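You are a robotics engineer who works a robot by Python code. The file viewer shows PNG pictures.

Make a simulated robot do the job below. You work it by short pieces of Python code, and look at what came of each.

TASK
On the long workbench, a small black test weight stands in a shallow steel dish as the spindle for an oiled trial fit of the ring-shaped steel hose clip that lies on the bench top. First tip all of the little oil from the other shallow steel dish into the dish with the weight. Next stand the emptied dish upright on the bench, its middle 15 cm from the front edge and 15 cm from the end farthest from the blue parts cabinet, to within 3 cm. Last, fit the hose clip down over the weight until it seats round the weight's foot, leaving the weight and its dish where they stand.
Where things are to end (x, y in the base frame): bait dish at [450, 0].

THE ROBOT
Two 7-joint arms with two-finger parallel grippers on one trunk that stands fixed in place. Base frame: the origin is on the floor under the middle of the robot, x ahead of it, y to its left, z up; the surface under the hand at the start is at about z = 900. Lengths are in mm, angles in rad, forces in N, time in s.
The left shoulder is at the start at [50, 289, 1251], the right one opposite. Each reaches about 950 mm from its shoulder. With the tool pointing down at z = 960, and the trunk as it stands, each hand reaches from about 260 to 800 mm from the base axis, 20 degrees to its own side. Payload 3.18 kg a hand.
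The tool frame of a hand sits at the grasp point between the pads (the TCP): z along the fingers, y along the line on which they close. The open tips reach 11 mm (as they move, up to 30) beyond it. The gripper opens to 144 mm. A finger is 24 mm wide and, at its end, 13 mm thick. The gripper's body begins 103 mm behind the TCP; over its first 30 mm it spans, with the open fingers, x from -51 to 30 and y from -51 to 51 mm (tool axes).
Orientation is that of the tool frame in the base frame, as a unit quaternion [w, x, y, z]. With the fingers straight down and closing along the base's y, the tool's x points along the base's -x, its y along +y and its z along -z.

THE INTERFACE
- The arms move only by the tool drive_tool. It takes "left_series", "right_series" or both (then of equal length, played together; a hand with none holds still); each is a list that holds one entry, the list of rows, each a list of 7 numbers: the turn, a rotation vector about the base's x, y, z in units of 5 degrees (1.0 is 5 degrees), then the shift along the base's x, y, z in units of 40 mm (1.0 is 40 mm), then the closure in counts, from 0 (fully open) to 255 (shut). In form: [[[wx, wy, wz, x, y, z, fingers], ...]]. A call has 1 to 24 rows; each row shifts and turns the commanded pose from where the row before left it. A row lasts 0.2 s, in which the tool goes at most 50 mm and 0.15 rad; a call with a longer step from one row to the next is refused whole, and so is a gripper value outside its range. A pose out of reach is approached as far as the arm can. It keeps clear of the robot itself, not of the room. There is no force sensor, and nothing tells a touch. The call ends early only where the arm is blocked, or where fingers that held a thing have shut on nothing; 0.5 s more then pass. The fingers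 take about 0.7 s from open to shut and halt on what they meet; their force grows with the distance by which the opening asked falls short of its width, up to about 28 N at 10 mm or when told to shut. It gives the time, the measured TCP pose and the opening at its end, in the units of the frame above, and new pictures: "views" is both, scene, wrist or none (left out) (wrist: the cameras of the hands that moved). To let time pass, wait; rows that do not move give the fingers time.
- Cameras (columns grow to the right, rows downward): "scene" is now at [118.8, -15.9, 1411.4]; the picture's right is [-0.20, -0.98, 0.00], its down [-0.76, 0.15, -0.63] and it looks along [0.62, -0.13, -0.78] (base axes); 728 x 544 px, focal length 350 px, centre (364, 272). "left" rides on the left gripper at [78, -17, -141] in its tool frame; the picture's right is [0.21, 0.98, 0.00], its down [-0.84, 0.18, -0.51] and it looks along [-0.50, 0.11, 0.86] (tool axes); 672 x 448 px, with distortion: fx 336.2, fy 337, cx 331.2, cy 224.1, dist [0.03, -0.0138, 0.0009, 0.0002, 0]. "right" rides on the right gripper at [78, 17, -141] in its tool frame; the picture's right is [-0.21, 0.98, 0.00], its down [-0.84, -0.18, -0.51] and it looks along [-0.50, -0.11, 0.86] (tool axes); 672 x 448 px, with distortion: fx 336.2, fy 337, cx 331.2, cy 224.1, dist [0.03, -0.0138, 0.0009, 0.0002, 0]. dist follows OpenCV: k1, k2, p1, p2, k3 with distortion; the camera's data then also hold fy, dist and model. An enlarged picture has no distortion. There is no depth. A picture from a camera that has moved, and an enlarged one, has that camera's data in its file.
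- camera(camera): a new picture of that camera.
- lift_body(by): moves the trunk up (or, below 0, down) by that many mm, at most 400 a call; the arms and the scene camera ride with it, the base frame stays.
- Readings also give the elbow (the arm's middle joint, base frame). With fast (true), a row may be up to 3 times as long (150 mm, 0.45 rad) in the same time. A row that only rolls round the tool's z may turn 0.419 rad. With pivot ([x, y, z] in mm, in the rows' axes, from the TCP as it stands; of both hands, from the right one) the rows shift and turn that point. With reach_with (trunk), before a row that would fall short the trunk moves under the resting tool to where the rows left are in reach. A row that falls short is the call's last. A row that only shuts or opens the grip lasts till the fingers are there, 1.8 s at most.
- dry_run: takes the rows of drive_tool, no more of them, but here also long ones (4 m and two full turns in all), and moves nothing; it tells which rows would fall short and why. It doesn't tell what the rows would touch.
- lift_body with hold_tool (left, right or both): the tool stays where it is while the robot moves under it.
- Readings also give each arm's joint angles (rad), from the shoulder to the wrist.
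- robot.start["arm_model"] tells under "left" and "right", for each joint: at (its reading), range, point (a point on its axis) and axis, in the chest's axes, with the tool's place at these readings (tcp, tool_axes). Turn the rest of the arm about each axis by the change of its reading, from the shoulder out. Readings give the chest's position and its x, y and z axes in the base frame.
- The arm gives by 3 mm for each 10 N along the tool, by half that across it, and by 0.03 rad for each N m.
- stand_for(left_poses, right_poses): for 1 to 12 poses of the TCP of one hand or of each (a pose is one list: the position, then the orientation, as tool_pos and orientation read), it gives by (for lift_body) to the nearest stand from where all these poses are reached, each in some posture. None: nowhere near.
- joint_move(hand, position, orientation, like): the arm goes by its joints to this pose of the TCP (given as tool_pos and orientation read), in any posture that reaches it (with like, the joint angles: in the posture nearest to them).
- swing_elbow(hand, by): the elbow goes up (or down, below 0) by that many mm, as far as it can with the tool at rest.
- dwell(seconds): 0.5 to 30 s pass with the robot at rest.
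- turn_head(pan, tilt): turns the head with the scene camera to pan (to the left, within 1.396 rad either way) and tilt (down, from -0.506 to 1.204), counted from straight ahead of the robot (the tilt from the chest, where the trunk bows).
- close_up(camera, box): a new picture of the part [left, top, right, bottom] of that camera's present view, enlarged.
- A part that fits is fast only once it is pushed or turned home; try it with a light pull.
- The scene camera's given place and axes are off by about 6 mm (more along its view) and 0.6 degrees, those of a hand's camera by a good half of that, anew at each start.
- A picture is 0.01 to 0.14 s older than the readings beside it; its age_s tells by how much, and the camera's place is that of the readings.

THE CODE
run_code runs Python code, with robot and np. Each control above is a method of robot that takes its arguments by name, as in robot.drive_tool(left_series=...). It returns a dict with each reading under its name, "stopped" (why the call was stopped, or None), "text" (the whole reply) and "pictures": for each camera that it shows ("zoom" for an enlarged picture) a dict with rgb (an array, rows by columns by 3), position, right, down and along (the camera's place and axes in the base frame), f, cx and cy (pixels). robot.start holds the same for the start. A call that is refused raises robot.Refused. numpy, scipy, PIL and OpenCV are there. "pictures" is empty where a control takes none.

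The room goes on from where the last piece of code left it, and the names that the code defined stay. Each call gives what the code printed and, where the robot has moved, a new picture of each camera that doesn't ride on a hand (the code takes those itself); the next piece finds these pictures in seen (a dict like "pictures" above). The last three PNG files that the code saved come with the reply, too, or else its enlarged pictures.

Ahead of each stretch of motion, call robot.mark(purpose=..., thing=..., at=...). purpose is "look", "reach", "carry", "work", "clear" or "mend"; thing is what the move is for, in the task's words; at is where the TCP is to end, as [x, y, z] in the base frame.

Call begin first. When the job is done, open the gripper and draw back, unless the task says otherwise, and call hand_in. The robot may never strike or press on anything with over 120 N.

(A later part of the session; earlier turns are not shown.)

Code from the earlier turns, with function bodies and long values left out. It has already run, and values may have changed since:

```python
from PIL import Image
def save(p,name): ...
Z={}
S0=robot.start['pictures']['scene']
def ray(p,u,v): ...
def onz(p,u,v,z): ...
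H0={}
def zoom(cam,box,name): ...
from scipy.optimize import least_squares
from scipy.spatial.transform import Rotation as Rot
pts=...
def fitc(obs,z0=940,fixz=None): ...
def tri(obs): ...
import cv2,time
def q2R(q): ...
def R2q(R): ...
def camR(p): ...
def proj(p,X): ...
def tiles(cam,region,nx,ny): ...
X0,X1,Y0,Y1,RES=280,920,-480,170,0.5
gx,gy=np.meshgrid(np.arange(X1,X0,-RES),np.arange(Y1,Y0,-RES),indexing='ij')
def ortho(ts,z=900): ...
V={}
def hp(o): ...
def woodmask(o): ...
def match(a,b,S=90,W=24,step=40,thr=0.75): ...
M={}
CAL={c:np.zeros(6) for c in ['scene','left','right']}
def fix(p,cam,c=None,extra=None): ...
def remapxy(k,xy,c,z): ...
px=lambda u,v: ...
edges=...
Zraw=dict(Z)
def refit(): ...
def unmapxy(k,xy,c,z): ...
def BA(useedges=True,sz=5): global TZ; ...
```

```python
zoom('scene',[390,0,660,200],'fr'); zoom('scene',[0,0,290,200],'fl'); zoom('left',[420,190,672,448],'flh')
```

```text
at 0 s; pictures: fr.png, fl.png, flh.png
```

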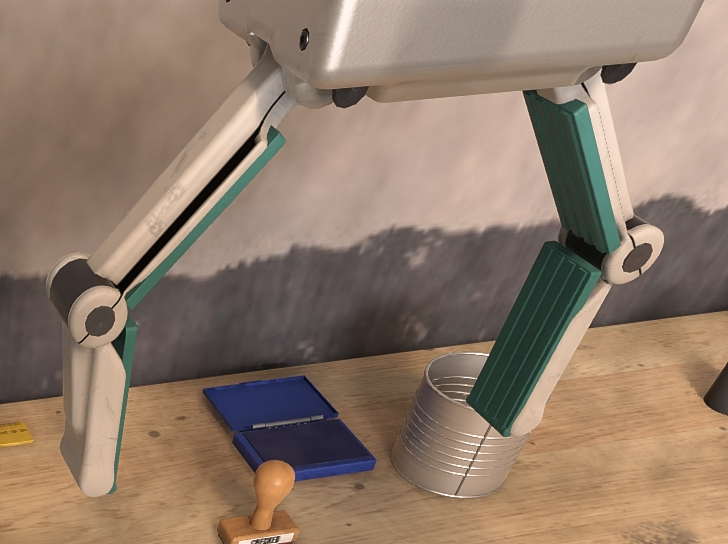

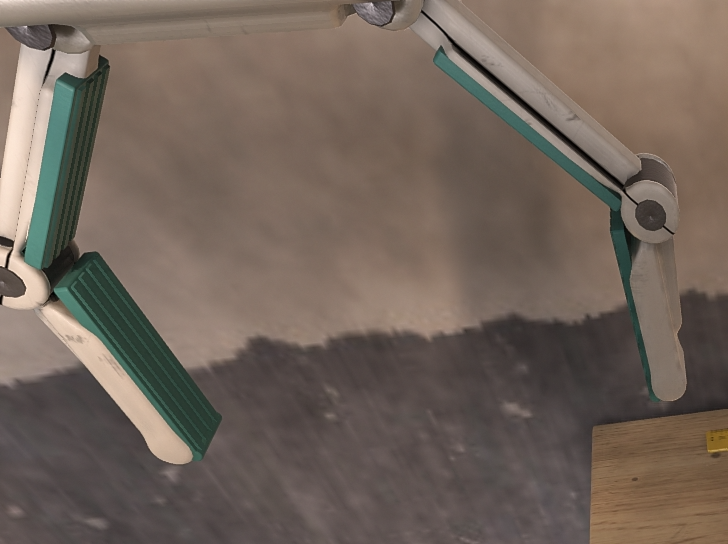

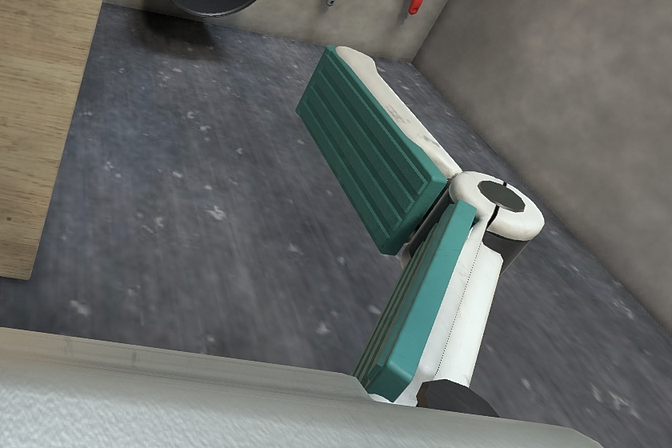

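```python
st=robot.start
def tool(r,h): return np.array(r[h+'_tool_pos']),q2R(r[h+'_orientation'])
def ontool(p,u,v,T,ax=0,val=12):
    o=T[1].T@(p['position']-T[0]); d=T[1].T@ray(p,u,v); return (o+d*(val-o[ax])/d[ax]).round(1)
def sideview(p,T,x=12,res=0.25):
    yy,zz=np.meshgrid(np.arange(-110,110,res),np.arange(-125,45,res))
    G=np.stack([np.full(yy.size,x),yy.ravel(),zz.ravel()],1)@T[1].T+T[0]
    uv=proj(p,G).astype(np.float32)-0.5
    im=cv2.remap(p['rgb'],uv[:,0].reshape(yy.shape),uv[:,1].reshape(yy.shape),cv2.INTER_LINEAR)
    for y in range(-100,101,10):
        for z in range(-120,41,10): cv2.circle(im,(int((y+110)/res),int((z+125)/res)),2 if (y%50==0 and z%50==0) else 1,(255,0,0),-1)
    return im
Image.fromarray(sideview(fix(Z['fr'],'scene'),tool(st,'right'))).save('s1.png')
Image.fromarray(sideview(fix(Z['fl'],'scene'),tool(st,'left'))).save('s2.png')
Image.fromarray(sideview(fix(H0['left'],'left'),tool(st,'left'))).save('s3.png')
print('weight foot',fitc({'ra':[(236,175),(245,148),(270,129),(300,123),(330,130),(347,146)],'la':[(295,140),(315,122),(345,116),(380,127),(402,153),(409,180)]}))
print('weight top',fitc({'ra':[(259,235),(270,262),(295,275),(378,235),(380,215)],'la':[(256,205),(262,232),(335,268),(360,260)],'a':[(271,300),(282,273),(375,264),(394,290)]}))
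print('knob',fitc({'ra':[(305,273),(340,306),(375,272),(318,298)],'la':[(255,256),(291,290),(327,256)],'a':[(294,240),(363,238)]},fixz=951))
for n,l in dict(lc=[(443,170),(502,170),(502,295),(443,295),(449,124),(499,124)]).items():
    for u,v in l:
        P=onz(Z[n],u,v,904.5)-[352.9,23.4,0]; print(P.round(1),np.hypot(P[0],P[1]).round(1),np.degrees(np.arctan2(P[1],P[0])).round(1))
for h in ['left','right']:
    print(robot.stand_for(**{h+'_poses':[[652.4,-74.6,930,0,0,1,0],[652.4,-74.6,1010,0,0,1,0]]})['text'])
```

```text
weight foot (array([652.3, -74.7,  16.4, 902.4]), np.float64(0.24))
weight top (array([652.5, -74.7,  16.4, 930.9]), np.float64(0.25))
knob (array([86337.7,  1870.7, 85704.6,   940. ]), np.float64(4.95))
[-11.7  18.4 904.5] 21.7 122.4
[-13.6  27.6 904.5] 30.8 116.3
[  3.7  30.8 904.5] 31.0 83.1
[  5.7  21.3 904.5] 22.1 74.9
[-18.1  18.2 904.5] 25.7 134.8
[-19.8  26.  904.5] 32.6 127.2
by: None
by: -300.0
at 0 s; pictures: scene, s1.png, s2.png, s3.png
```

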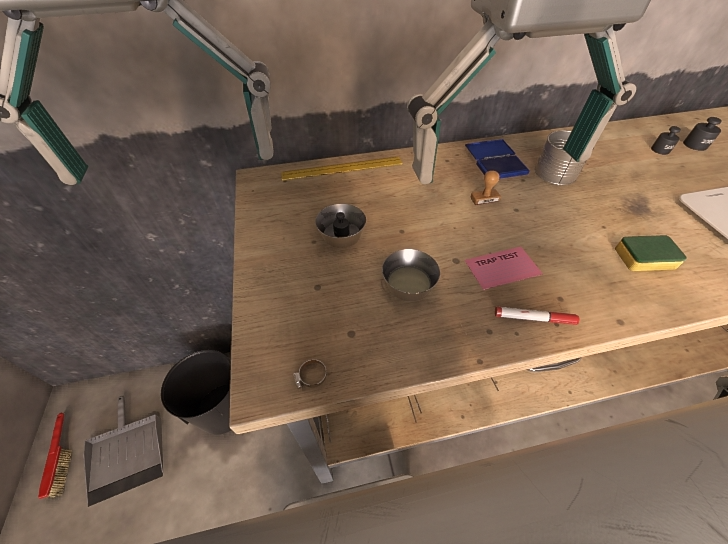

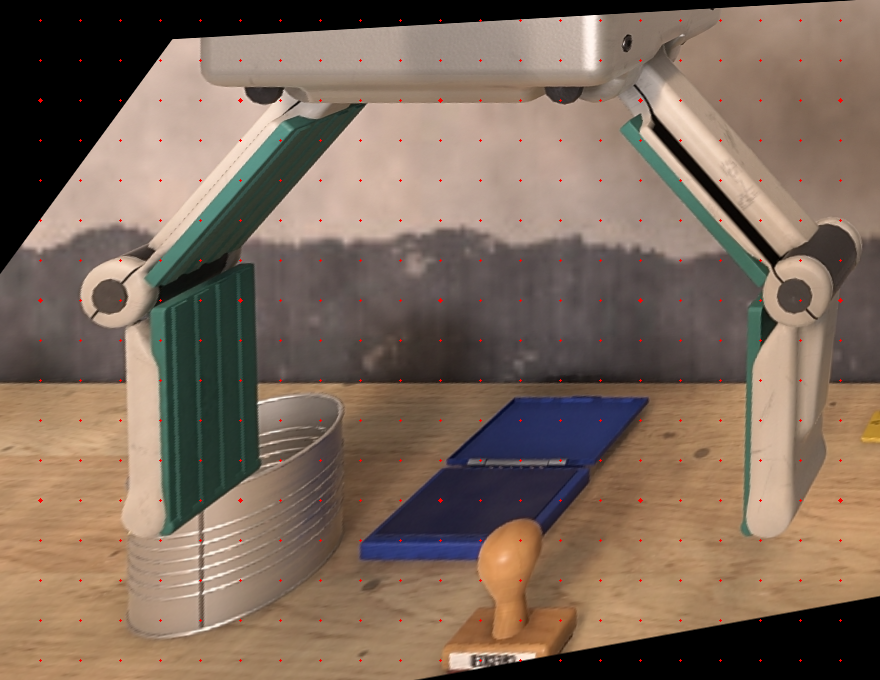

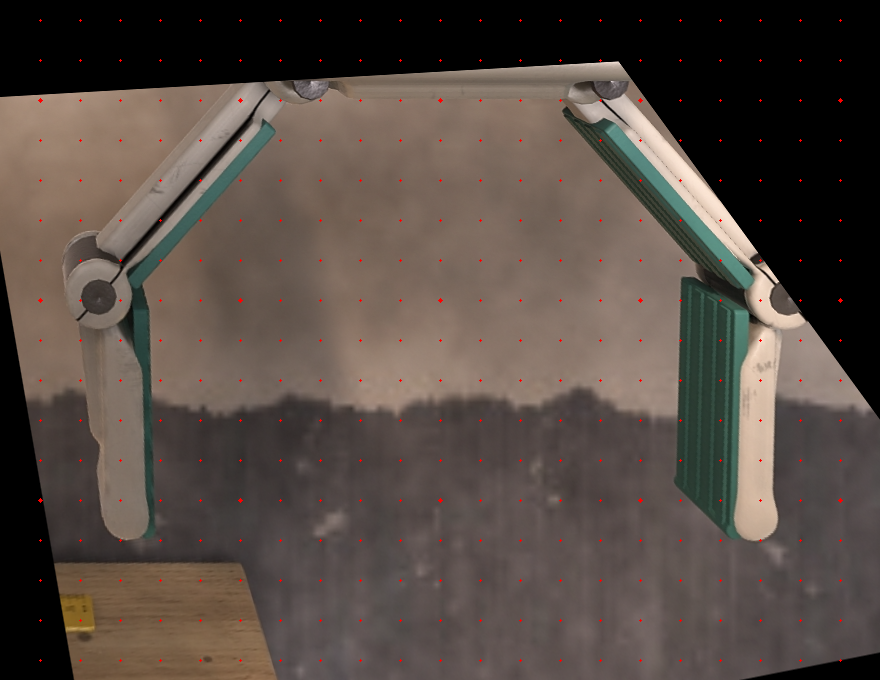

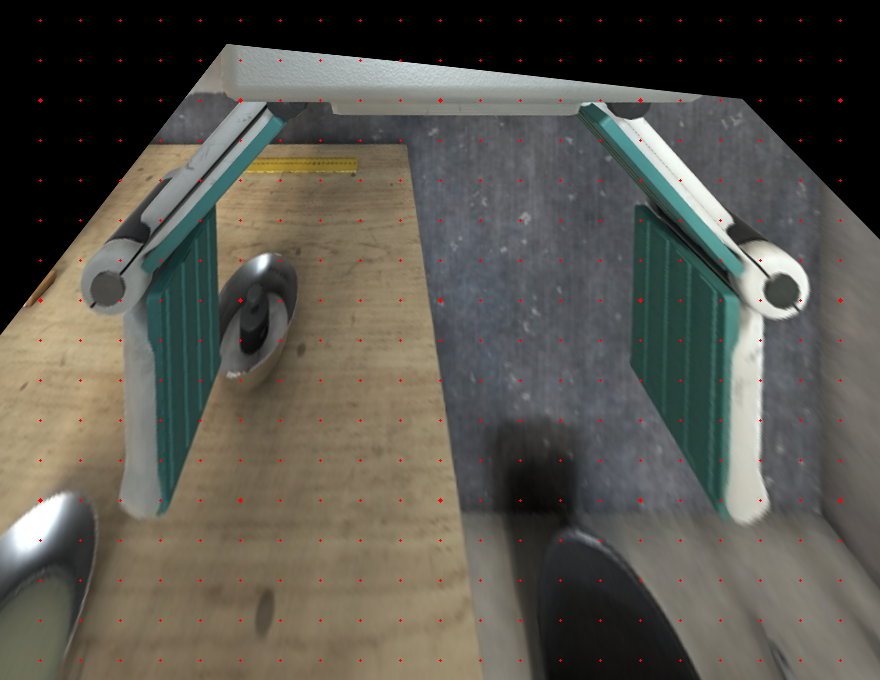

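```python
AM=st['arm_model']; CH=np.array(st['chest position'])
def fk(h,q,full=False):
    m=AM[h]; R=np.eye(3); t=np.zeros(3); P=[];A=[]
    for i in range(7):
        p=np.array(m['point'][i]); a=np.array(m['axis'][i]); a=a/np.linalg.norm(a)
        P.append(R@p+t+CH); A.append(R@a)
        Ri=cv2.Rodrigues(a*(q[i]-m['at'][i]))[0]; t=t+R@(p-Ri@p); R=R@Ri
    pos=R@np.array(m['tcp'])+t+CH; Rt=R@np.array(m['tool_axes']).T
    return (pos,Rt,np.array(P),np.array(A)) if full else (pos,Rt)
def rv(R): return Rot.from_matrix(R).as_rotvec()
def ik(h,pos,R,q0,it=60,mid=0.15):
    q=np.array(q0,float); rg=np.array(AM[h]['range']); c=rg.mean(1); w=(rg[:,1]-rg[:,0])/2
    for k in range(it):
        p,Rt,P,A=fk(h,q,True); e=np.r_[(pos-p)/300,rv(R@Rt.T)]
        J=np.r_[np.cross(A,p-P).T/300,A.T]; Jp=J.T@np.linalg.inv(J@J.T+1e-3*np.eye(6))
        dq=Jp@e
        if k<it-10: dq+=(np.eye(7)-np.linalg.pinv(J)@J)@(-mid*((q-c)/w)**5)
        dq*=min(1,0.3/max(1e-9,np.abs(dq).max())); q=np.clip(q+dq,rg[:,0],rg[:,1])
    p,Rt,P,A=fk(h,q,True)
    return q,np.linalg.norm(pos-p)+300*np.linalg.norm(rv(R@Rt.T)),P
R0=np.diag([-1.,1,-1])
def Rz(d): return Rot.from_euler('z',d,degrees=True).as_matrix()
def Rx(d): return Rot.from_euler('x',d,degrees=True).as_matrix()
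def Ry(d): return Rot.from_euler('y',d,degrees=True).as_matrix()
np.set_printoptions(suppress=True,linewidth=170)
W=np.array([652.4,-74.6,900]); O=np.array([492.2,-174.7,900]); C=np.array([352.9,23.4,900])
for h in ['left','right']:
    for nm,P in [('clip',C),('w',W)]:
        for seq in ([0,20,45,70,100,130,160],[-20,-45,-70,-100,-130]):
            q=st[h+'_joint angles']
            for yaw in seq:
                q,e,Pp=ik(h,P+[0,0,32],Rz(yaw)@R0,q); print(h,nm,yaw,q.round(2),round(e,1),Pp[3].round(0))
r=robot.dry_run(right_series=[[[0,0,-12,(652-368)/40,(199-75)/40,(932-1241)/40,100]]]); print(r['text'])
```

```text
left clip 0 [ 1.72  0.21 -1.91  2.08 -2.01  1.46 -1.72] 0.0 [ 409.  337. 1295.]
left clip 20 [ 1.72  0.21 -1.91  2.08 -2.01  1.46 -1.37] 0.0 [ 409.  337. 1295.]
left clip 45 [ 1.71  0.22 -1.9   2.08 -2.02  1.47 -0.93] 0.0 [ 410.  338. 1292.]
left clip 70 [ 1.71  0.22 -1.9   2.08 -2.02  1.48 -0.5 ] 0.0 [ 410.  338. 1291.]
left clip 100 [ 1.71  0.22 -1.9   2.08 -2.03  1.48  0.02] 0.0 [ 410.  338. 1291.]
left clip 130 [ 1.71  0.22 -1.9   2.08 -2.03  1.48  0.55] 0.0 [ 410.  338. 1291.]
left clip 160 [ 1.71  0.22 -1.9   2.08 -2.03  1.48  1.07] 0.0 [ 410.  338. 1290.]
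left clip -20 [ 1.75  0.2  -1.94  2.08 -1.98  1.42 -2.05] 0.0 [ 408.  333. 1306.]
left clip -45 [ 1.83  0.17 -2.01  2.08 -1.89  1.31 -2.45] 0.0 [ 405.  322. 1332.]
left clip -70 [ 1.91  0.13 -2.08  2.08 -1.8   1.19 -2.85] 0.0 [ 399.  308. 1358.]
left clip -100 [ 2.07  0.02 -2.22  2.08 -1.59  0.94 -3.  ] 101.3 [ 378.  272. 1410.]
left clip -130 [ 2.08  0.02 -2.23  2.08 -1.58  0.93 -3.  ] 257.7 [ 377.  269. 1413.]
left w 0 [ 1.49 -0.4  -1.83  0.23 -1.91  1.74 -3.  ] 39.3 [ 371.  118. 1217.]
left w 20 [ 1.48 -0.4  -1.8   0.15 -1.94  1.75 -2.71] 70.3 [ 371.  118. 1214.]
left w 45 [ 1.48 -0.4  -1.78  0.15 -1.96  1.75 -2.28] 70.2 [ 371.  118. 1214.]
left w 70 [ 1.48 -0.4  -1.78  0.15 -1.97  1.75 -1.84] 70.3 [ 371.  118. 1214.]
left w 100 [ 1.48 -0.4  -1.77  0.21 -1.97  1.75 -1.28] 39.6 [ 371.  118. 1216.]
left w 130 [ 1.47 -0.4  -1.77  0.15 -1.97  1.76 -0.8 ] 71.2 [ 371.  118. 1214.]
left w 160 [ 1.47 -0.4  -1.77  0.15 -1.97  1.76 -0.27] 71.8 [ 371.  118. 1214.]
left w -20 [ 1.51 -0.4  -1.94  0.28 -1.78  1.71 -3.  ] 113.4 [ 372.  119. 1221.]
left w -45 [ 1.52 -0.4  -1.98  0.27 -1.72  1.7  -3.  ] 250.4 [ 373.  120. 1222.]
left w -70 [ 1.53 -0.4  -2.01  0.3  -1.68  1.68 -3.  ] 366.8 [ 373.  120. 1224.]
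left w -100 [ 1.54 -0.4  -2.03  0.32 -1.65  1.67 -3.  ] 514.6 [ 373.  120. 1226.]
left w -130 [ 1.54 -0.4  -2.04  0.33 -1.63  1.67 -3.  ] 670.3 [ 374.  122. 1227.]
right clip 0 [ 1.69  0.09 -1.87  1.97 -2.01  1.5  -1.72] 0.0 [ 414. -293. 1285.]
right clip 20 [ 1.75  0.07 -1.92  1.97 -1.93  1.41 -2.04] 0.0 [ 411. -285. 1307.]
right clip 45 [ 1.81  0.05 -1.97  1.97 -1.86  1.33 -2.45] 0.0 [ 407. -278. 1325.]
right clip 70 [ 1.87  0.02 -2.03  1.97 -1.78  1.23 -2.86] 0.0 [ 402. -268. 1347.]
right clip 100 [ 2.01 -0.06 -2.14  1.97 -1.59  1.03 -3.  ] 107.2 [ 384. -241. 1390.]
right clip 130 [ 2.02 -0.06 -2.15  1.97 -1.58  1.02 -3.  ] 263.8 [ 383. -239. 1393.]
right clip 160 [ 2.02 -0.07 -2.15  1.97 -1.58  1.01 -3.  ] 420.6 [ 383. -239. 1394.]
right clip -20 [ 1.67  0.1  -1.85  1.97 -2.03  1.53 -1.38] 0.0 [ 414. -295. 1278.]
right clip -45 [ 1.7   0.09 -1.88  1.97 -1.99  1.48 -0.93] 0.0 [ 413. -291. 1289.]
right clip -70 [ 1.71  0.09 -1.88  1.97 -1.99  1.48 -0.49] 0.0 [ 413. -291. 1291.]
right clip -100 [ 1.7   0.09 -1.88  1.97 -1.99  1.48  0.03] 0.0 [ 413. -291. 1290.]
right clip -130 [ 1.7   0.09 -1.88  1.97 -1.99  1.48  0.56] 0.0 [ 413. -291. 1290.]
right w 0 [ 1.62  0.12 -1.9   1.01 -1.82  1.58 -2.75] 0.0 [ 415. -302. 1259.]
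right w 20 [ 1.66  0.1  -2.    1.01 -1.7   1.52 -3.  ] 26.1 [ 415. -297. 1272.]
right w 45 [ 1.7   0.08 -2.07  1.01 -1.61  1.47 -3.  ] 155.4 [ 414. -292. 1282.]
right w 70 [ 1.7   0.08 -2.08  1.02 -1.6   1.46 -3.  ] 285.8 [ 414. -292. 1284.]
right w 100 [ 1.71  0.08 -2.09  1.02 -1.59  1.45 -3.  ] 442.7 [ 414. -292. 1285.]
right w 130 [ 1.71  0.08 -2.09  1.02 -1.59  1.45 -3.  ] 599.7 [ 414. -292. 1285.]
right w 160 [ 1.71  0.08 -2.09  1.02 -1.58  1.45 -3.  ] 757.0 [ 414. -292. 1286.]
right w -20 [ 1.6   0.12 -1.86  1.01 -1.87  1.6  -2.41] 0.0 [ 415. -304. 1253.]
right w -45 [ 1.59  0.13 -1.85  1.01 -1.88  1.61 -1.97] 0.0 [ 415. -305. 1251.]
right w -70 [ 1.59  0.13 -1.84  1.01 -1.9   1.62 -1.54] 0.0 [ 415. -305. 1249.]
right w -100 [ 1.58  0.13 -1.83  1.01 -1.91  1.63 -1.02] 0.0 [ 415. -305. 1248.]
right w -130 [ 1.58  0.13 -1.83  1.01 -1.91  1.63 -0.5 ] 0.0 [ 415. -305. 1248.]
every row is in reach
at 0 s; pictures: scene
```

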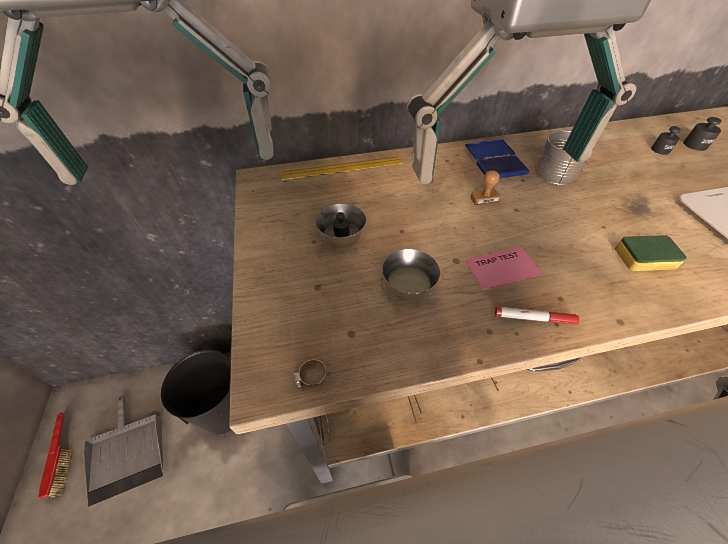

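```python
# retained volume against tilt
xs=np.arange(-52,52,0.5); hs=np.arange(2.5,40,0.25)+0.125
XX,HH=np.meshgrid(xs,hs); RR=38.7+(HH-2.5)*0.323; WW=2*np.sqrt(np.maximum(RR**2-XX**2,0))
print('oil ml',WW[HH<6.5].sum()*0.125/1000)
for t in range(20,80,5):
    a=np.radians(t); print(t,round(WW[(-(XX-50.8)*np.sin(a)+(HH-40)*np.cos(a))<0].sum()*0.125/1000,1),end='; ')
print()
LEAN=18
def grasp_in_dish(phi):
    Rg=Rz(phi-90)@Rx(-LEAN)@R0
    return Rz(phi-90)@np.array([0,51.7,44.7]),Rg
print(grasp_in_dish(90))
def dish_pour(lipdir,t,lipr,lipz):
    d=np.array([np.cos(np.radians(lipdir)),np.sin(np.radians(lipdir)),0]); ax=np.cross([0,0,1],d)
    Rd=Rot.from_rotvec(ax*np.radians(t)).as_matrix()
    lip=W-d*lipr; lip[2]=lipz
    return lip-Rd@(d*51.5+[0,0,39.5]),Rd
for phi,lipdir in [(90,270),(80,270),(70,270),(80,260),(70,250),(100,280),(100,270)]:
    g,Rg=grasp_in_dish(phi); q,e,_=ik('right',O+g,Rg,st['right_joint angles']); print(phi,lipdir,q.round(2),round(e,1))
    for t in [20,35,50,70,90,105]:
        p,Rd=dish_pour(lipdir,t,34,962)
        q,e,P=ik('right',p+Rd@g,Rd@Rg,q); print('   ',t,(p+Rd@g).round(0),q.round(2),round(e,1),P[3].round(0),P[5].round(0))
```

```text
oil ml 19.455460053517292
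20 110.6; 25 82.4; 30 59.9; 35 43.4; 40 31.1; 45 22.0; 50 14.9; 55 9.4; 60 5.3; 65 2.3; 70 0.4; 75 0.0; 
(array([ 0. , 51.7, 44.7]), array([[-1.        ,  0.        ,  0.        ],
       [ 0.        ,  0.95105652, -0.30901699],
       [ 0.        , -0.30901699, -0.95105652]]))
90 270 [ 1.81  0.22 -2.06  1.7  -1.96  1.72 -2.27] 0.0
    20 [ 652.   55. 1002.] [ 1.66 -0.24 -1.84  0.57 -1.8   1.76 -2.9 ] 0.0 [ 396. -172. 1273.] [ 652.   46. 1253.]
    35 [ 652.   41. 1025.] [ 1.66  0.04 -1.71  0.92 -1.67  1.54 -2.75] 0.0 [ 414. -271. 1279.] [ 652.  -32. 1265.]
    50 [ 652.   22. 1044.] [ 1.57  0.25 -1.56  1.11 -1.58  1.38 -2.74] 0.0 [ 411. -347. 1252.] [ 652. -111. 1257.]
    70 [ 652.  -10. 1061.] [ 1.34  0.43 -1.26  1.23 -1.5   1.3  -2.89] 0.0 [ 386. -413. 1181.] [ 652. -208. 1215.]
    90 [ 652.  -46. 1065.] [ 1.    0.43 -0.79  1.21 -1.53  1.42 -3.  ] 44.7 [ 348. -419. 1085.] [ 652. -285. 1143.]
    105 [ 652.  -72. 1060.] [ 0.82  0.33 -0.5   1.11 -1.55  1.58 -3.  ] 117.3 [ 325. -394. 1034.] [ 652. -323. 1074.]
80 270 [ 1.78  0.22 -2.03  1.62 -1.94  1.77 -2.19] 0.0
    20 [ 661.   54. 1002.] [ 1.59 -0.4  -1.87  0.08 -1.83  1.92 -3.  ] 68.0 [ 373. -119. 1248.] [ 685.   10. 1254.]
    35 [ 661.   40. 1025.] [ 1.47 -0.4  -1.86  0.03 -1.9   2.16 -3.  ] 248.0 [ 371. -119. 1211.] [ 687.   -4. 1186.]
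    50 [ 661.   21. 1044.] [ 0.36 -0.4   0.03  0.03 -0.34  1.61 -3.  ] 1265.1 [ 198. -148.  948.] [289. -15. 651.]
    70 [ 661.  -10. 1060.] [-0.62 -0.4  -0.28  0.03 -0.61  0.69 -3.  ] 1991.1 [-117. -139.  963.] [-313.  -12.  719.]
    90 [ 661.  -46. 1064.] [ 1.06  0.38 -0.82  1.07 -1.51  1.51 -3.  ] 29.1 [ 362. -404. 1099.] [ 675. -285. 1141.]
    105 [ 661.  -72. 1060.] [ 0.9   0.3  -0.54  0.95 -1.54  1.68 -3.  ] 102.1 [ 343. -383. 1054.] [ 675. -322. 1072.]
70 270 [ 1.76  0.22 -2.01  1.55 -1.92  1.81 -2.11] 0.0
    20 [ 670.   52. 1001.] [ 1.66 -0.29 -1.99  0.35 -1.58  1.84 -2.77] 35.3 [ 390. -156. 1269.] [ 682.   13. 1260.]
    35 [ 670.   38. 1024.] [ 1.62 -0.13 -1.69  0.51 -1.66  1.75 -2.76] 0.0 [ 407. -212. 1264.] [ 697.  -39. 1261.]
    50 [ 670.   20. 1042.] [ 1.55  0.12 -1.53  0.8  -1.55  1.58 -2.69] 0.0 [ 415. -302. 1246.] [ 697. -116. 1251.]
    70 [ 670.  -11. 1058.] [ 1.37  0.31 -1.26  0.94 -1.46  1.51 -2.82] 0.0 [ 400. -371. 1189.] [ 697. -211. 1208.]
    90 [ 670.  -46. 1062.] [ 1.12  0.33 -0.87  0.91 -1.48  1.61 -3.  ] 19.2 [ 375. -386. 1116.] [ 697. -285. 1135.]
    105 [ 670.  -72. 1057.] [ 0.99  0.26 -0.6   0.76 -1.53  1.79 -3.  ] 96.2 [ 362. -367. 1078.] [ 696. -321. 1066.]
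80 260 [ 1.78  0.22 -2.03  1.62 -1.94  1.77 -2.19] 0.0
    20 [ 675.   53. 1002.] [ 1.59 -0.4  -1.82  0.12 -1.87  1.85 -3.  ] 34.6 [ 373. -119. 1250.] [ 680.   21. 1254.]
    35 [ 672.   39. 1025.] [-0.93 -0.4  -2.52  0.03 -2.64  1.46 -3.  ] 1923.3 [-229. -130. 1076.] [-472.   -9.  877.]
    50 [ 669.   20. 1044.] [ 1.54  0.26 -1.5   1.15 -1.71  1.34 -2.51] 0.0 [ 410. -351. 1243.] [ 646. -111. 1257.]
    70 [ 664.  -11. 1061.] [ 1.35  0.48 -1.31  1.35 -1.53  1.09 -2.6 ] 0.0 [ 380. -432. 1187.] [ 629. -206. 1215.]
    90 [ 657.  -46. 1065.] [ 0.97  0.53 -0.87  1.4  -1.47  1.1  -2.88] 0.0 [ 331. -452. 1084.] [ 616. -281. 1143.]
    105 [ 653.  -72. 1060.] [ 0.7   0.38 -0.46  1.34 -1.54  1.29 -3.  ] 47.7 [ 292. -412. 1006.] [ 609. -319. 1074.]
70 250 [ 1.76  0.22 -2.01  1.55 -1.92  1.81 -2.11] 0.0
    20 [ 697.   47. 1002.] [ 1.65 -0.29 -1.96  0.35 -1.66  1.75 -2.7 ] 31.4 [ 390. -155. 1267.] [ 681.   15. 1258.]
    35 [ 692.   34. 1025.] [ 1.65 -0.   -1.72  0.82 -1.72  1.49 -2.44] 0.0 [ 413. -257. 1277.] [ 667.  -35. 1265.]
    50 [ 685.   16. 1044.] [ 1.6   0.27 -1.61  1.18 -1.67  1.21 -2.27] 0.0 [ 409. -355. 1261.] [ 640. -109. 1257.]
    70 [ 674.  -14. 1061.] [ 1.42  0.53 -1.43  1.45 -1.58  0.89 -2.26] 0.0 [ 376. -446. 1205.] [ 607. -200. 1215.]
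    90 [ 662.  -48. 1065.] [ 1.01  0.63 -1.03  1.56 -1.46  0.76 -2.56] 0.0 [ 321. -483. 1101.] [ 581. -272. 1143.]
    105 [ 653.  -72. 1060.] [ 0.63  0.47 -0.54  1.54 -1.49  0.95 -2.93] 0.0 [ 266. -441.  999.] [ 567. -308. 1073.]
100 280 [ 1.84  0.22 -2.08  1.78 -1.97  1.67 -2.34] 0.0
    20 [ 630.   53. 1002.] [ 1.69 -0.16 -1.86  0.79 -1.76  1.71 -2.93] 0.0 [ 403. -202. 1286.] [ 631.   44. 1253.]
    35 [ 632.   39. 1025.] [ 1.67  0.06 -1.72  0.98 -1.65  1.56 -2.91] 0.0 [ 414. -278. 1281.] [ 645.  -33. 1265.]
    50 [ 636.   20. 1044.] [ 1.57  0.23 -1.54  1.07 -1.57  1.49 -2.98] 0.0 [ 412. -340. 1251.] [ 659. -111. 1257.]
    70 [ 641.  -11. 1061.] [ 1.33  0.36 -1.2   1.09 -1.54  1.53 -3.  ] 48.7 [ 394. -389. 1179.] [ 675. -206. 1215.]
    90 [ 647.  -46. 1065.] [ 1.1   0.35 -0.84  0.98 -1.55  1.68 -3.  ] 128.1 [ 371. -391. 1109.] [ 689. -281. 1143.]
    105 [ 652.  -72. 1060.] [ 1.    0.28 -0.63  0.8  -1.55  1.86 -3.  ] 201.9 [ 362. -372. 1079.] [ 695. -319. 1074.]
100 270 [ 1.84  0.22 -2.08  1.78 -1.97  1.67 -2.34] 0.0
    20 [ 643.   54. 1002.] [ 1.7  -0.15 -1.86  0.8  -1.78  1.65 -2.88] 0.0 [ 403. -204. 1287.] [ 630.   44. 1252.]
    35 [ 643.   40. 1025.] [ 1.68  0.09 -1.73  1.07 -1.68  1.44 -2.78] 0.0 [ 414. -292. 1286.] [ 630.  -34. 1264.]
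    50 [ 643.   21. 1044.] [ 1.59  0.3  -1.58  1.24 -1.6   1.28 -2.78] 0.0 [ 407. -366. 1256.] [ 630. -113. 1256.]
    70 [ 643.  -10. 1060.] [ 1.32  0.48 -1.27  1.35 -1.52  1.19 -2.94] 0.0 [ 378. -431. 1178.] [ 630. -209. 1213.]
    90 [ 643.  -46. 1064.] [ 0.94  0.46 -0.77  1.33 -1.55  1.32 -3.  ] 65.2 [ 334. -433. 1072.] [ 630. -284. 1141.]
    105 [ 643.  -72. 1060.] [ 0.75  0.35 -0.46  1.23 -1.56  1.48 -3.  ] 139.5 [ 306. -402. 1017.] [ 630. -322. 1072.]
at 0 s; pictures: none, as the robot has not moved
```

```python
for phi,lipdir in [(65,245),(60,240),(70,240),(80,240),(55,235),(50,240),(60,250),(45,225),(30,210)]:
    g,Rg=grasp_in_dish(phi); q,e,_=ik('right',O+g,Rg,st['right_joint angles']); print(phi,lipdir,q.round(2),round(e,1))
    for t in [33,50,70,90,105]:
        p,Rd=dish_pour(lipdir,t,34,962)
        q,e,P=ik('right',p+Rd@g,Rd@Rg,q); print('   ',t,(p+Rd@g).round(0),q.round(2),round(e,1),P[3].round(0),P[5].round(0))
```

```text
65 245 [ 1.74  0.22 -2.    1.51 -1.92  1.83 -2.07] 0.0
    33 [ 702.   32. 1023.] [ 1.65 -0.06 -1.72  0.72 -1.75  1.53 -2.4 ] 0.0 [ 411. -237. 1274.] [ 675.  -27. 1265.]
    50 [ 693.   13. 1044.] [ 1.61  0.27 -1.62  1.19 -1.71  1.18 -2.15] 0.0 [ 409. -356. 1264.] [ 637. -108. 1257.]
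    70 [ 680.  -16. 1061.] [ 1.45  0.55 -1.49  1.5  -1.65  0.81 -2.07] 0.0 [ 375. -451. 1215.] [ 596. -195. 1215.]
    90 [ 665.  -48. 1065.] [ 1.09  0.69 -1.17  1.63 -1.48  0.57 -2.34] 0.0 [ 321. -498. 1123.] [ 564. -265. 1143.]
    105 [ 653.  -73. 1060.] [ 0.61  0.53 -0.6   1.62 -1.49  0.76 -2.79] 0.0 [ 258. -457. 1002.] [ 547. -300. 1073.]
60 240 [ 1.73  0.23 -1.99  1.48 -1.91  1.84 -2.03] 0.0
    33 [ 711.   27. 1023.] [ 1.64 -0.07 -1.72  0.68 -1.77  1.52 -2.33] 0.0 [ 410. -233. 1273.] [ 679.  -29. 1265.]
    50 [ 701.    9. 1044.] [ 1.62  0.27 -1.64  1.21 -1.75  1.15 -2.02] 0.0 [ 408. -357. 1267.] [ 634. -106. 1257.]
    70 [ 685.  -19. 1061.] [ 1.49  0.55 -1.55  1.54 -1.76  0.75 -1.86] 0.0 [ 375. -454. 1225.] [ 586. -190. 1215.]
    90 [ 667.  -50. 1065.] [ 1.22  0.73 -1.39  1.7  -1.59  0.36 -2.01] 0.0 [ 325. -510. 1158.] [ 547. -256. 1143.]
    105 [ 654.  -73. 1060.] [ 0.64  0.6  -0.72  1.7  -1.49  0.54 -2.61] 0.0 [ 254. -478. 1015.] [ 528. -290. 1073.]
70 240 [ 1.76  0.22 -2.01  1.55 -1.92  1.81 -2.11] 0.0
    33 [ 703.   31. 1022.] [ 1.67 -0.03 -1.75  0.83 -1.79  1.46 -2.36] 0.0 [ 412. -249. 1281.] [ 659.  -19. 1264.]
    50 [ 693.   13. 1044.] [ 1.65  0.29 -1.69  1.3  -1.8   1.09 -2.05] 0.0 [ 407. -362. 1277.] [ 614.  -96. 1256.]
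    70 [ 677.  -15. 1060.] [ 1.54  0.56 -1.63  1.62 -1.89  0.69 -1.81] 0.0 [ 374. -456. 1239.] [ 566. -179. 1213.]
    90 [ 659.  -45. 1064.] [ 1.25  0.75 -1.45  1.77 -1.97  0.3  -1.75] 0.0 [ 325. -513. 1164.] [ 528. -245. 1141.]
    105 [ 646.  -68. 1060.] [ 1.24  0.82 -1.63  1.77 -1.81 -0.22 -1.67] 0.0 [ 306. -533. 1161.] [ 509. -278. 1072.]
80 240 [ 1.78  0.22 -2.03  1.62 -1.94  1.77 -2.19] 0.0
    33 [ 695.   34. 1021.] [ 1.69  0.01 -1.79  0.97 -1.82  1.39 -2.38] 0.0 [ 412. -262. 1289.] [ 637.  -12. 1261.]
    50 [ 684.   16. 1042.] [ 1.69  0.3  -1.75  1.38 -1.86  1.03 -2.07] 0.0 [ 405. -367. 1287.] [ 593.  -89. 1251.]
    70 [ 669.  -11. 1058.] [ 1.56  0.57 -1.68  1.69 -2.08  0.66 -1.76] 0.0 [ 374. -458. 1245.] [ 546. -170. 1208.]
    90 [ 651.  -41. 1062.] [ 1.07  0.72 -1.24  1.83 -2.29  0.45 -1.8 ] 0.0 [ 311. -507. 1119.] [ 509. -234. 1135.]
    105 [ 639.  -63. 1057.] [ 0.84  0.77 -1.13  1.82 -2.01  0.07 -2.01] 0.0 [ 270. -521. 1073.] [ 491. -266. 1066.]
55 235 [ 1.72  0.24 -1.98  1.45 -1.9   1.86 -1.98] 0.0
    33 [ 720.   22. 1023.] [ 1.64 -0.08 -1.72  0.65 -1.78  1.52 -2.26] 0.0 [ 410. -230. 1272.] [ 683.  -31. 1265.]
    50 [ 708.    4. 1044.] [ 1.63  0.27 -1.66  1.22 -1.79  1.13 -1.9 ] 0.0 [ 408. -358. 1270.] [ 631. -105. 1257.]
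    70 [ 689.  -22. 1061.] [ 1.52  0.56 -1.6   1.58 -1.89  0.71 -1.64] 0.0 [ 375. -454. 1234.] [ 576. -184. 1215.]
    90 [ 669.  -51. 1065.] [ 1.2   0.74 -1.37  1.76 -2.03  0.36 -1.56] 0.0 [ 323. -511. 1152.] [ 532. -247. 1143.]
    105 [ 654.  -73. 1060.] [ 1.16  0.82 -1.52  1.77 -1.76 -0.15 -1.62] 0.0 [ 300. -533. 1145.] [ 510. -278. 1073.]
50 240 [ 1.71  0.25 -1.97  1.42 -1.9   1.87 -1.93] 0.0
    33 [ 719.   22. 1022.] [ 1.62 -0.12 -1.69  0.51 -1.75  1.59 -2.32] 0.0 [ 407. -214. 1265.] [ 697.  -42. 1264.]
    50 [ 708.    4. 1044.] [ 1.59  0.26 -1.59  1.12 -1.7   1.2  -1.99] 0.0 [ 410. -353. 1257.] [ 653. -119. 1256.]
    70 [ 692.  -24. 1060.] [ 1.44  0.54 -1.47  1.46 -1.66  0.82 -1.89] 0.0 [ 376. -450. 1210.] [ 605. -202. 1213.]
    90 [ 675.  -54. 1064.] [ 1.11  0.69 -1.2   1.62 -1.47  0.53 -2.14] 0.0 [ 322. -499. 1127.] [ 567. -268. 1141.]
    105 [ 661.  -77. 1060.] [ 0.63  0.55 -0.63  1.62 -1.45  0.7  -2.6 ] 0.0 [ 259. -462. 1007.] [ 548. -300. 1072.]
60 250 [ 1.73  0.23 -1.99  1.48 -1.91  1.84 -2.03] 0.0
    33 [ 701.   32. 1022.] [ 1.63 -0.11 -1.69  0.56 -1.73  1.62 -2.47] 0.0 [ 408. -218. 1267.] [ 691.  -34. 1264.]
    50 [ 694.   12. 1044.] [ 1.58  0.24 -1.56  1.07 -1.64  1.28 -2.24] 0.0 [ 411. -345. 1253.] [ 661. -118. 1256.]
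    70 [ 683.  -17. 1060.] [ 1.38  0.5  -1.37  1.36 -1.53  0.99 -2.25] 0.0 [ 379. -436. 1195.] [ 628. -208. 1213.]
    90 [ 671.  -51. 1064.] [ 1.    0.59 -0.96  1.46 -1.43  0.89 -2.54] 0.0 [ 326. -469. 1094.] [ 602. -280. 1141.]
    105 [ 662.  -75. 1060.] [ 0.67  0.45 -0.53  1.44 -1.46  1.06 -2.87] 0.0 [ 279. -431. 1005.] [ 589. -315. 1072.]
45 225 [ 1.7   0.26 -1.96  1.4  -1.89  1.88 -1.88] 0.0
    33 [ 736.    9. 1023.] [ 1.64 -0.09 -1.72  0.6  -1.81  1.52 -2.12] 0.0 [ 409. -225. 1271.] [ 690.  -37. 1265.]
    50 [ 721.   -6. 1044.] [ 1.66  0.27 -1.7   1.24 -1.87  1.11 -1.66] 0.0 [ 408. -357. 1278.] [ 626. -101. 1257.]
    70 [ 698.  -29. 1061.] [ 1.56  0.55 -1.65  1.64 -2.19  0.75 -1.23] 0.0 [ 377. -452. 1245.] [ 558. -169. 1215.]
    90 [ 673.  -54. 1065.] [ 0.9   0.64 -0.99  1.85 -2.59  0.7  -1.39] 0.0 [ 302. -484. 1072.] [ 504. -223. 1143.]
    105 [ 654.  -73. 1060.] [ 0.47  0.49 -0.59  1.88 -2.41  0.51 -1.85] 0.0 [ 222. -445.  969.] [ 477. -250. 1073.]
30 210 [ 1.66  0.3  -1.92  1.35 -1.87  1.9  -1.72] 0.0
    33 [ 754.  -16. 1023.] [ 1.64 -0.1  -1.74  0.54 -1.86  1.52 -1.9 ] 0.0 [ 409. -222. 1270.] [ 698.  -48. 1265.]
    50 [ 736.  -26. 1044.] [ 1.7   0.26 -1.77  1.26 -1.99  1.12 -1.32] 0.0 [ 407. -352. 1292.] [ 621.  -93. 1257.]
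    70 [ 708.  -42. 1061.] [ 1.64  0.5  -1.76  1.7  -2.53  0.9  -0.76] 0.0 [ 383. -437. 1269.] [ 537. -141. 1215.]
    90 [ 677.  -60. 1065.] [ 1.12  0.66 -1.31  1.97 -2.86  0.97 -0.73] 159.1 [ 329. -487. 1124.] [ 464. -178. 1150.]
    105 [ 654.  -73. 1060.] [ 0.21 -0.03 -0.24  1.99 -2.86  0.84 -2.12] 27.5 [ 156. -271.  902.] [ 437. -199. 1074.]
at 0 s; pictures: none, as the robot has not moved
```

```python
from scipy.interpolate import PchipInterpolator
from scipy.spatial.transform import Slerp
CMD={h:tool(st,h) for h in ['left','right']}; GR={'left':0,'right':0}
def bez(P,s):
    P=[np.array(p,float) for p in P]
    while len(P)>1: P=[(1-s)*a+s*b for a,b in zip(P[:-1],P[1:])]
    return P[0]
def sl(Ra,Rb,s): return Rot.from_rotvec(s*rv(Rb@Ra.T)).as_matrix()@Ra
def ss(s,a=0,b=1):
    s=np.clip((s-a)/(b-a),0,1); return s*s*(3-2*s)
def sample(f,n,ease=(0.25,0.25)):
    S=np.linspace(0,1,400); T=[f(s) for s in S]
    c=np.r_[0,np.cumsum([np.hypot(np.linalg.norm(b[0]-a[0])/50,np.linalg.norm(rv(b[1]@a[1].T))/0.15)+1e-9 for a,b in zip(T[:-1],T[1:])])]
    t=np.linspace(0,1,1001); v=np.ones_like(t)
    if ease[0]: v*=np.sin(np.pi/2*np.clip(t/ease[0],0,1))
    if ease[1]: v*=np.sin(np.pi/2*np.clip((1-t)/ease[1],0,1))
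    u=np.r_[0,np.cumsum(v[1:]+v[:-1])]; u/=u[-1]
    return [f(np.interp(np.interp((i+1)/n,t,u)*c[-1],c,S)) for i in range(n)]
def mkrows(T0,poses,g):
    g=np.broadcast_to(g,(len(poses),)); rows=[]
    for T,gi in zip(poses,g):
        rows.append([float(x) for x in np.r_[np.degrees(rv(T[1]@T0[1].T))/5,(T[0]-T0[0])/40]]+[int(round(gi))]); T0=T
    a=np.array(rows); print('rows',len(rows),'max mm',(np.linalg.norm(a[:,3:6],axis=1).max()*40).round(1),'max rad',np.radians(np.linalg.norm(a[:,:3],axis=1).max()*5).round(3))
    return rows
def report(r,h='right'):
    T=tool(r,h); print('t',r['time_s'],'stopped',r['stopped'],'pos',T[0],'err',(T[0]-CMD[h][0]).round(1),'rot err',np.degrees(rv(T[1]@CMD[h][1].T)).round(2),'w',r[h+'_grip_width'],'q',r[h+'_joint angles'],'elbow',r[h+'_elbow'],'chest',r['chest position'])
def go(poses,g,left=None,views='wrist'):
    global last
    kw=dict(right_series=[mkrows(CMD['right'],poses,g)])
    if left: kw['left_series']=[mkrows(CMD['left'],left,GR['left'])]
    if views: kw['views']=views
    last=r=robot.drive_tool(**kw); CMD['right']=poses[-1]; GR['right']=np.ravel(g)[-1]
    if left: CMD['left']=left[-1]; report(r,'left')
    report(r); return r
PHI,LIP=65,245
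g,Rg=grasp_in_dish(PHI); Gp=O+g+[0,0,-0.3]; pre=Gp-Rg[:,2]*55
p0,Ra=CMD['right']
path=sample(lambda s:(bez([p0,pre-Rg[:,2]*70,pre],s),sl(Ra,Rg,ss(s,0,0.9))),11)
l0,Rl=CMD['left']
lpath=sample(lambda s:(l0+np.array([0,215,0])*s,Rl),11)
grip=np.linspace(0,205,10)[1:].tolist()+[205,205]
print(robot.dry_run(right_series=[mkrows(CMD['right'],path,grip)],left_series=[mkrows(CMD['left'],lpath,0)])['text'])
robot.mark(purpose='reach',thing='shallow steel dish with the oil',at=Gp.round(1).tolist())
r=go(path,grip,lpath); print(r['text']); save(r['pictures']['right'],'right.png')
```

```text
rows 11 max mm 38.4 max rad 0.087
rows 11 max mm 23.9 max rad 0.0
every row is in reach
rows 11 max mm 38.4 max rad 0.087
rows 11 max mm 23.9 max rad 0.0
t 2.8 stopped None pos [ 409.6  309.9 1260.9] err [2.2 0.8 0.2] rot err [-0.11  0.    0.  ] w 144.0 q [2.318, 0.969, -1.719, 1.957, -1.855, 2.33, -2.965] elbow [222.2, 571.9, 1405.4] chest [29.8, -0.1, 1250.8]
t 2.8 stopped None pos [ 522.8 -111.8  995.8] err [ 1.6  0.6 -0.9] rot err [ 0.07 -0.1   0.12] w 27.7 q [1.59, 0.243, -1.642, 1.466, -2.354, 2.292, -2.32] elbow [413.0, -345.3, 1253.2] chest [29.8, -0.1, 1250.8]
time_s: 2.8
left_tool_pos: [409.6, 309.9, 1260.9]
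left_orientation: [0.0, 0.0, 1.0, -0.002]
left_grip_width: 144.0
left_joint angles: [2.318, 0.969, -1.719, 1.957, -1.855, 2.33, -2.965]
left_elbow: [222.2, 571.9, 1405.4]
right_tool_pos: [522.8, -111.8, 995.8]
right_orientation: [-0.033, 0.213, 0.965, -0.152]
right_grip_width: 27.7
right_joint angles: [1.59, 0.243, -1.642, 1.466, -2.354, 2.292, -2.32]
right_elbow: [413.0, -345.3, 1253.2]
left joints allow a turn about the tool's z of: [0.0, -6.109]
right joints allow a turn about the tool's z of: [5.585, -0.873]
trunk travel left (down, up): [-330.0, 40.0]
chest position: [29.8, -0.1, 1250.8]
chest axes: [[1.0, 0.0001, -0.0005], [-0.0001, 1.0, -0.0001], [0.0005, 0.0001, 1.0]]
head pan, tilt: [-0.199, 0.888]
at 3 s; pictures: scene, right.png
```

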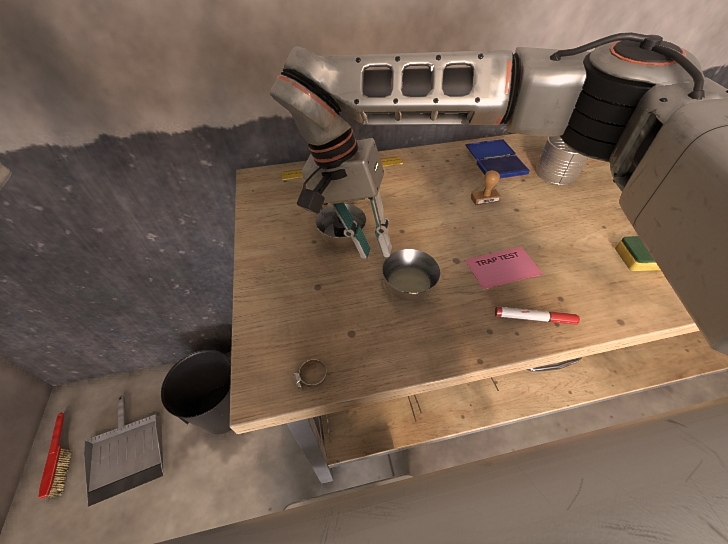

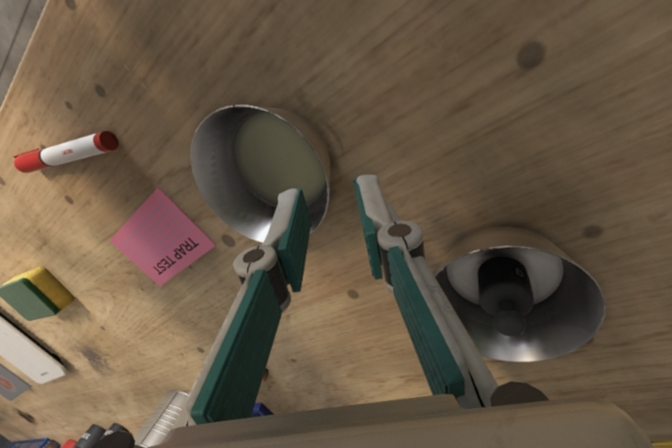

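```python
T1=tool(last,'right')
V['r1']=dict(cam='right',t=[last['pictures']['right']]+tiles('right',[0,0,672,448],2,2)); V['r1']['o']=ortho(V['r1']['t'])
for a in ['s0','l0','r0']: M[a,'r1']=match(a,'r1')
BA(False,10); BA(True,2); refit()
z=zoom('right',[230,160,440,300],'f1'); 
Image.fromarray(sideview(fix(z,'right'),T1,x=11)).save('s1.png')
z=zoom('scene',[320,185,420,265],'f2'); 
Image.fromarray(sideview(fix(z,'scene'),T1,x=11)).save('s2.png')
```

```text
s0 r1 168 149
l0 r1 89 77
r0 r1 172 154
rms 0.16192653882611088 z 901.4172751428686 1.818135712931246
scene [ 10.5   3.   17.2  -1.9  -1.3 -14.4] [1.5 2.  2.2 1.8 1.9 2.1]
left [ 3.4 -4.   0.3 -1.8 -0.2 -1.6] [1.5 1.8 2.2 1.9 1.8 1.9]
right [ 6.   1.5 -5.6  0.  -1.8 -1.5] [1.1 1.5 2.  1.3 1.8 1.7]
[146.7, 147.2, 145.9, 146.1, 298.1, 297.3, 296.9]
rms 0.1620165000361853 z 901.2516347966782 1.2785965547979963
scene [ 10.7   3.6  17.9  -4.9  -2.4 -15.3] [1.5 1.8 1.9 1.1 1.2 1.4]
left [ 3.3 -4.5  1.   0.6  2.4 -1.7] [1.5 1.6 1.9 0.8 1.2 1.4]
right [ 6.   1.  -4.8  2.6 -0.6 -2.5] [1.1 1.3 1.6 0.8 1.1 1.2]
[149.8, 149.8, 149.0, 148.9, 299.8, 298.5, 298.5]
wrim (array([651.7, -75.2,  51.5, 941.5]), np.float64(0.29))
orim (array([ 491.3, -175.1,   51.6,  941.4]), np.float64(0.35))
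clip (array([352.2,  23.4,  21. , 910.9]), np.float64(0.23))
wbot (array([652.1, -75.2,  39. , 901.7]), np.float64(0.38))
oil (array([ 491.5, -175.1,   40.2,  907.7]), np.float64(0.33))
obot (array([ 491.4, -175.1,   38.7,  904.3]), np.float64(0.3))
knob (array([651.5, -75.2, 953.2]), [np.float64(0.3), np.float64(0.2), np.float64(0.4)])
hex (array([333.1,  47.7, 911.1]), [np.float64(0.1), np.float64(0.1), np.float64(0.2)])
at 3 s; pictures: s1.png, f2.png, s2.png
```

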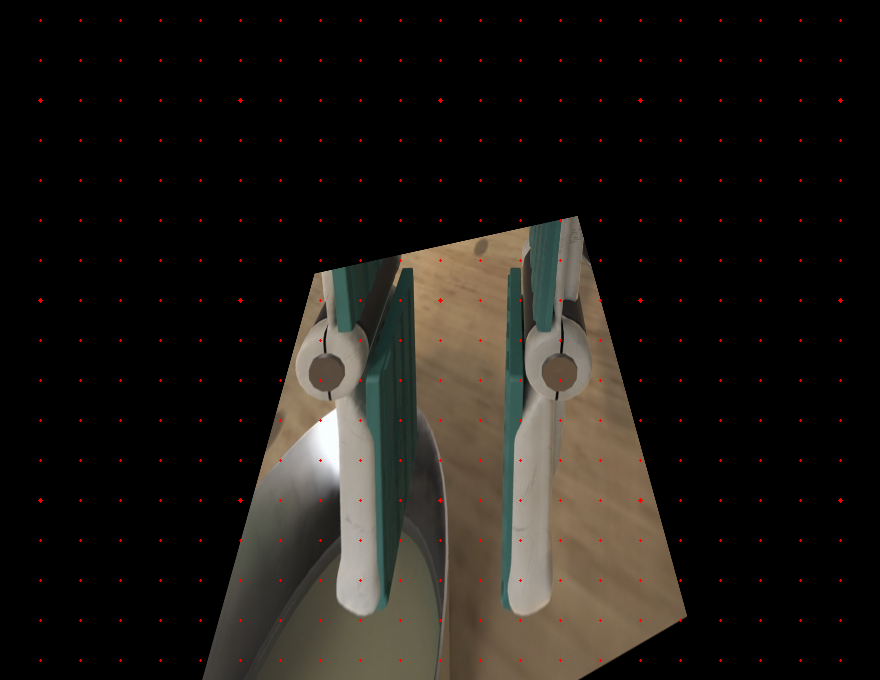

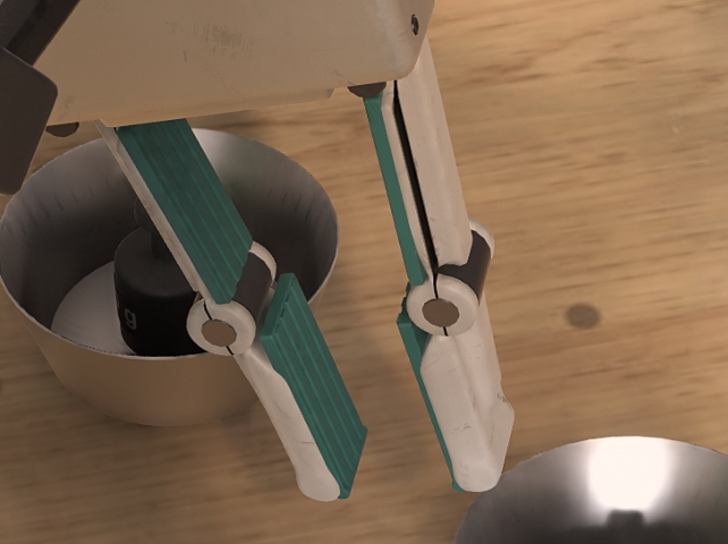

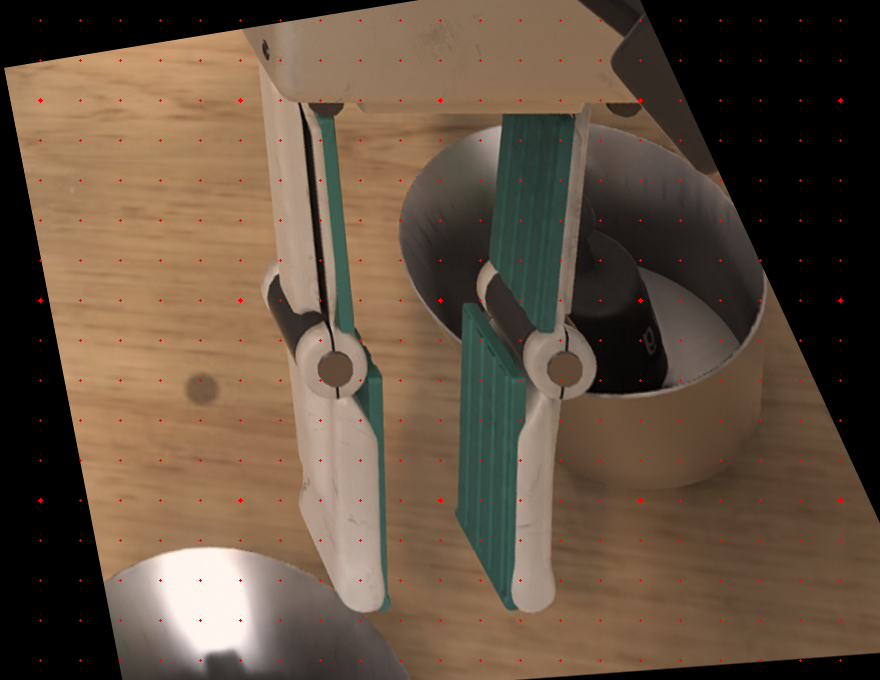

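```python
O=np.array([491.0,-175.8,900.7]); W=np.array([651.3,-76,900.7])
Gp=O+g-np.array([1,0.4,0]); p0=CMD['right'][0]
path=sample(lambda s:(p0+(Gp-p0)*s,Rg),5,(0.3,0.5))
r=go(path+[path[-1]]*4,[205]*4+[212,228,240,248,255])
save(r['pictures']['right'],'right.png'); zoom('scene',[355,225,455,305],'f2')
```

```text
rows 9 max mm 15.3 max rad 0.0
t 10.8 stopped None pos [ 513.2 -128.6  944.9] err [ 1.4  0.7 -0.5] rot err [-0.03  0.04  0.08] w 4.1 q [1.506, 0.291, -1.663, 1.522, -2.379, 2.21, -2.253] elbow [404.6, -364.0, 1225.1] chest [29.9, -0.2, 1250.7]
at 11 s; pictures: scene, right.png, f2.png
```

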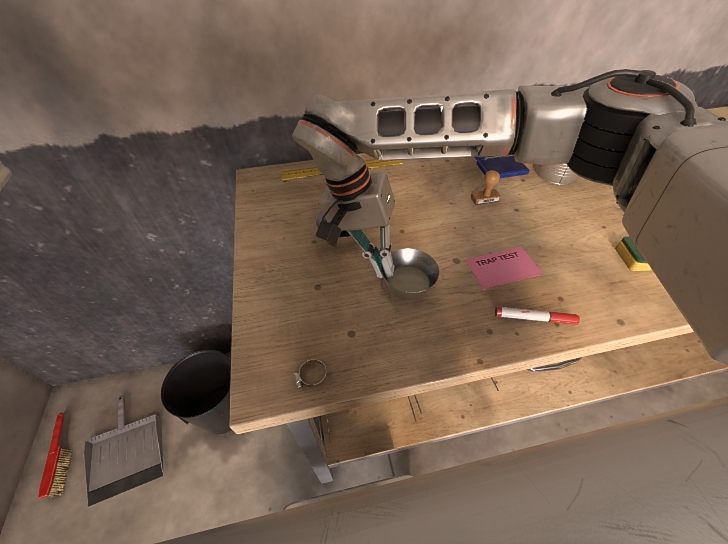

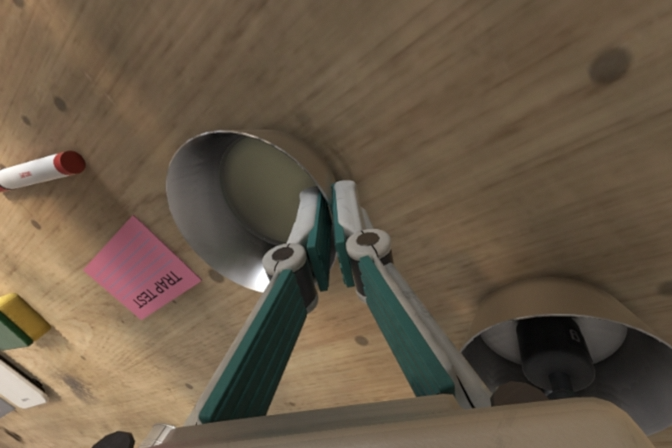

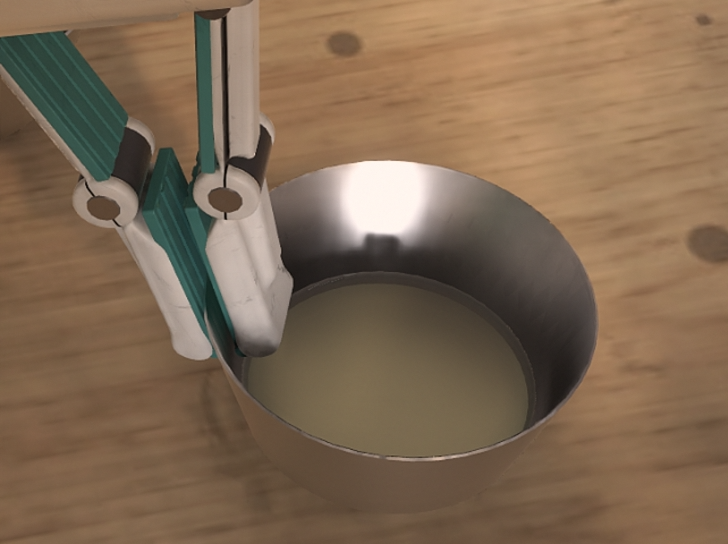

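```python
Tg=tool(last,'right'); zg=zoom('right',[150,110,400,300],'g0')
robot.mark(purpose='carry',thing='shallow steel dish with the oil',at=[700,28,1045])
p0=CMD['right'][0]
path=sample(lambda s:(bez([p0,p0+[0,0,50],p0+[25,30,72]],s),Rg),6,(0.5,0.3))
r=go(path,255); zoom('right',[150,110,400,300],'g1')
```

```text
rows 6 max mm 20.2 max rad 0.0
t 12.3 stopped None pos [ 537.5  -97.9 1018. ] err [0.7 1.4 0.6] rot err [-0.03  0.04  0.08] w 4.1 q [1.639, 0.187, -1.655, 1.367, -2.325, 2.309, -2.379] elbow [414.0, -330.3, 1273.2] chest [29.9, -0.1, 1251.3]
at 12 s; pictures: scene, g0.png, g1.png
```

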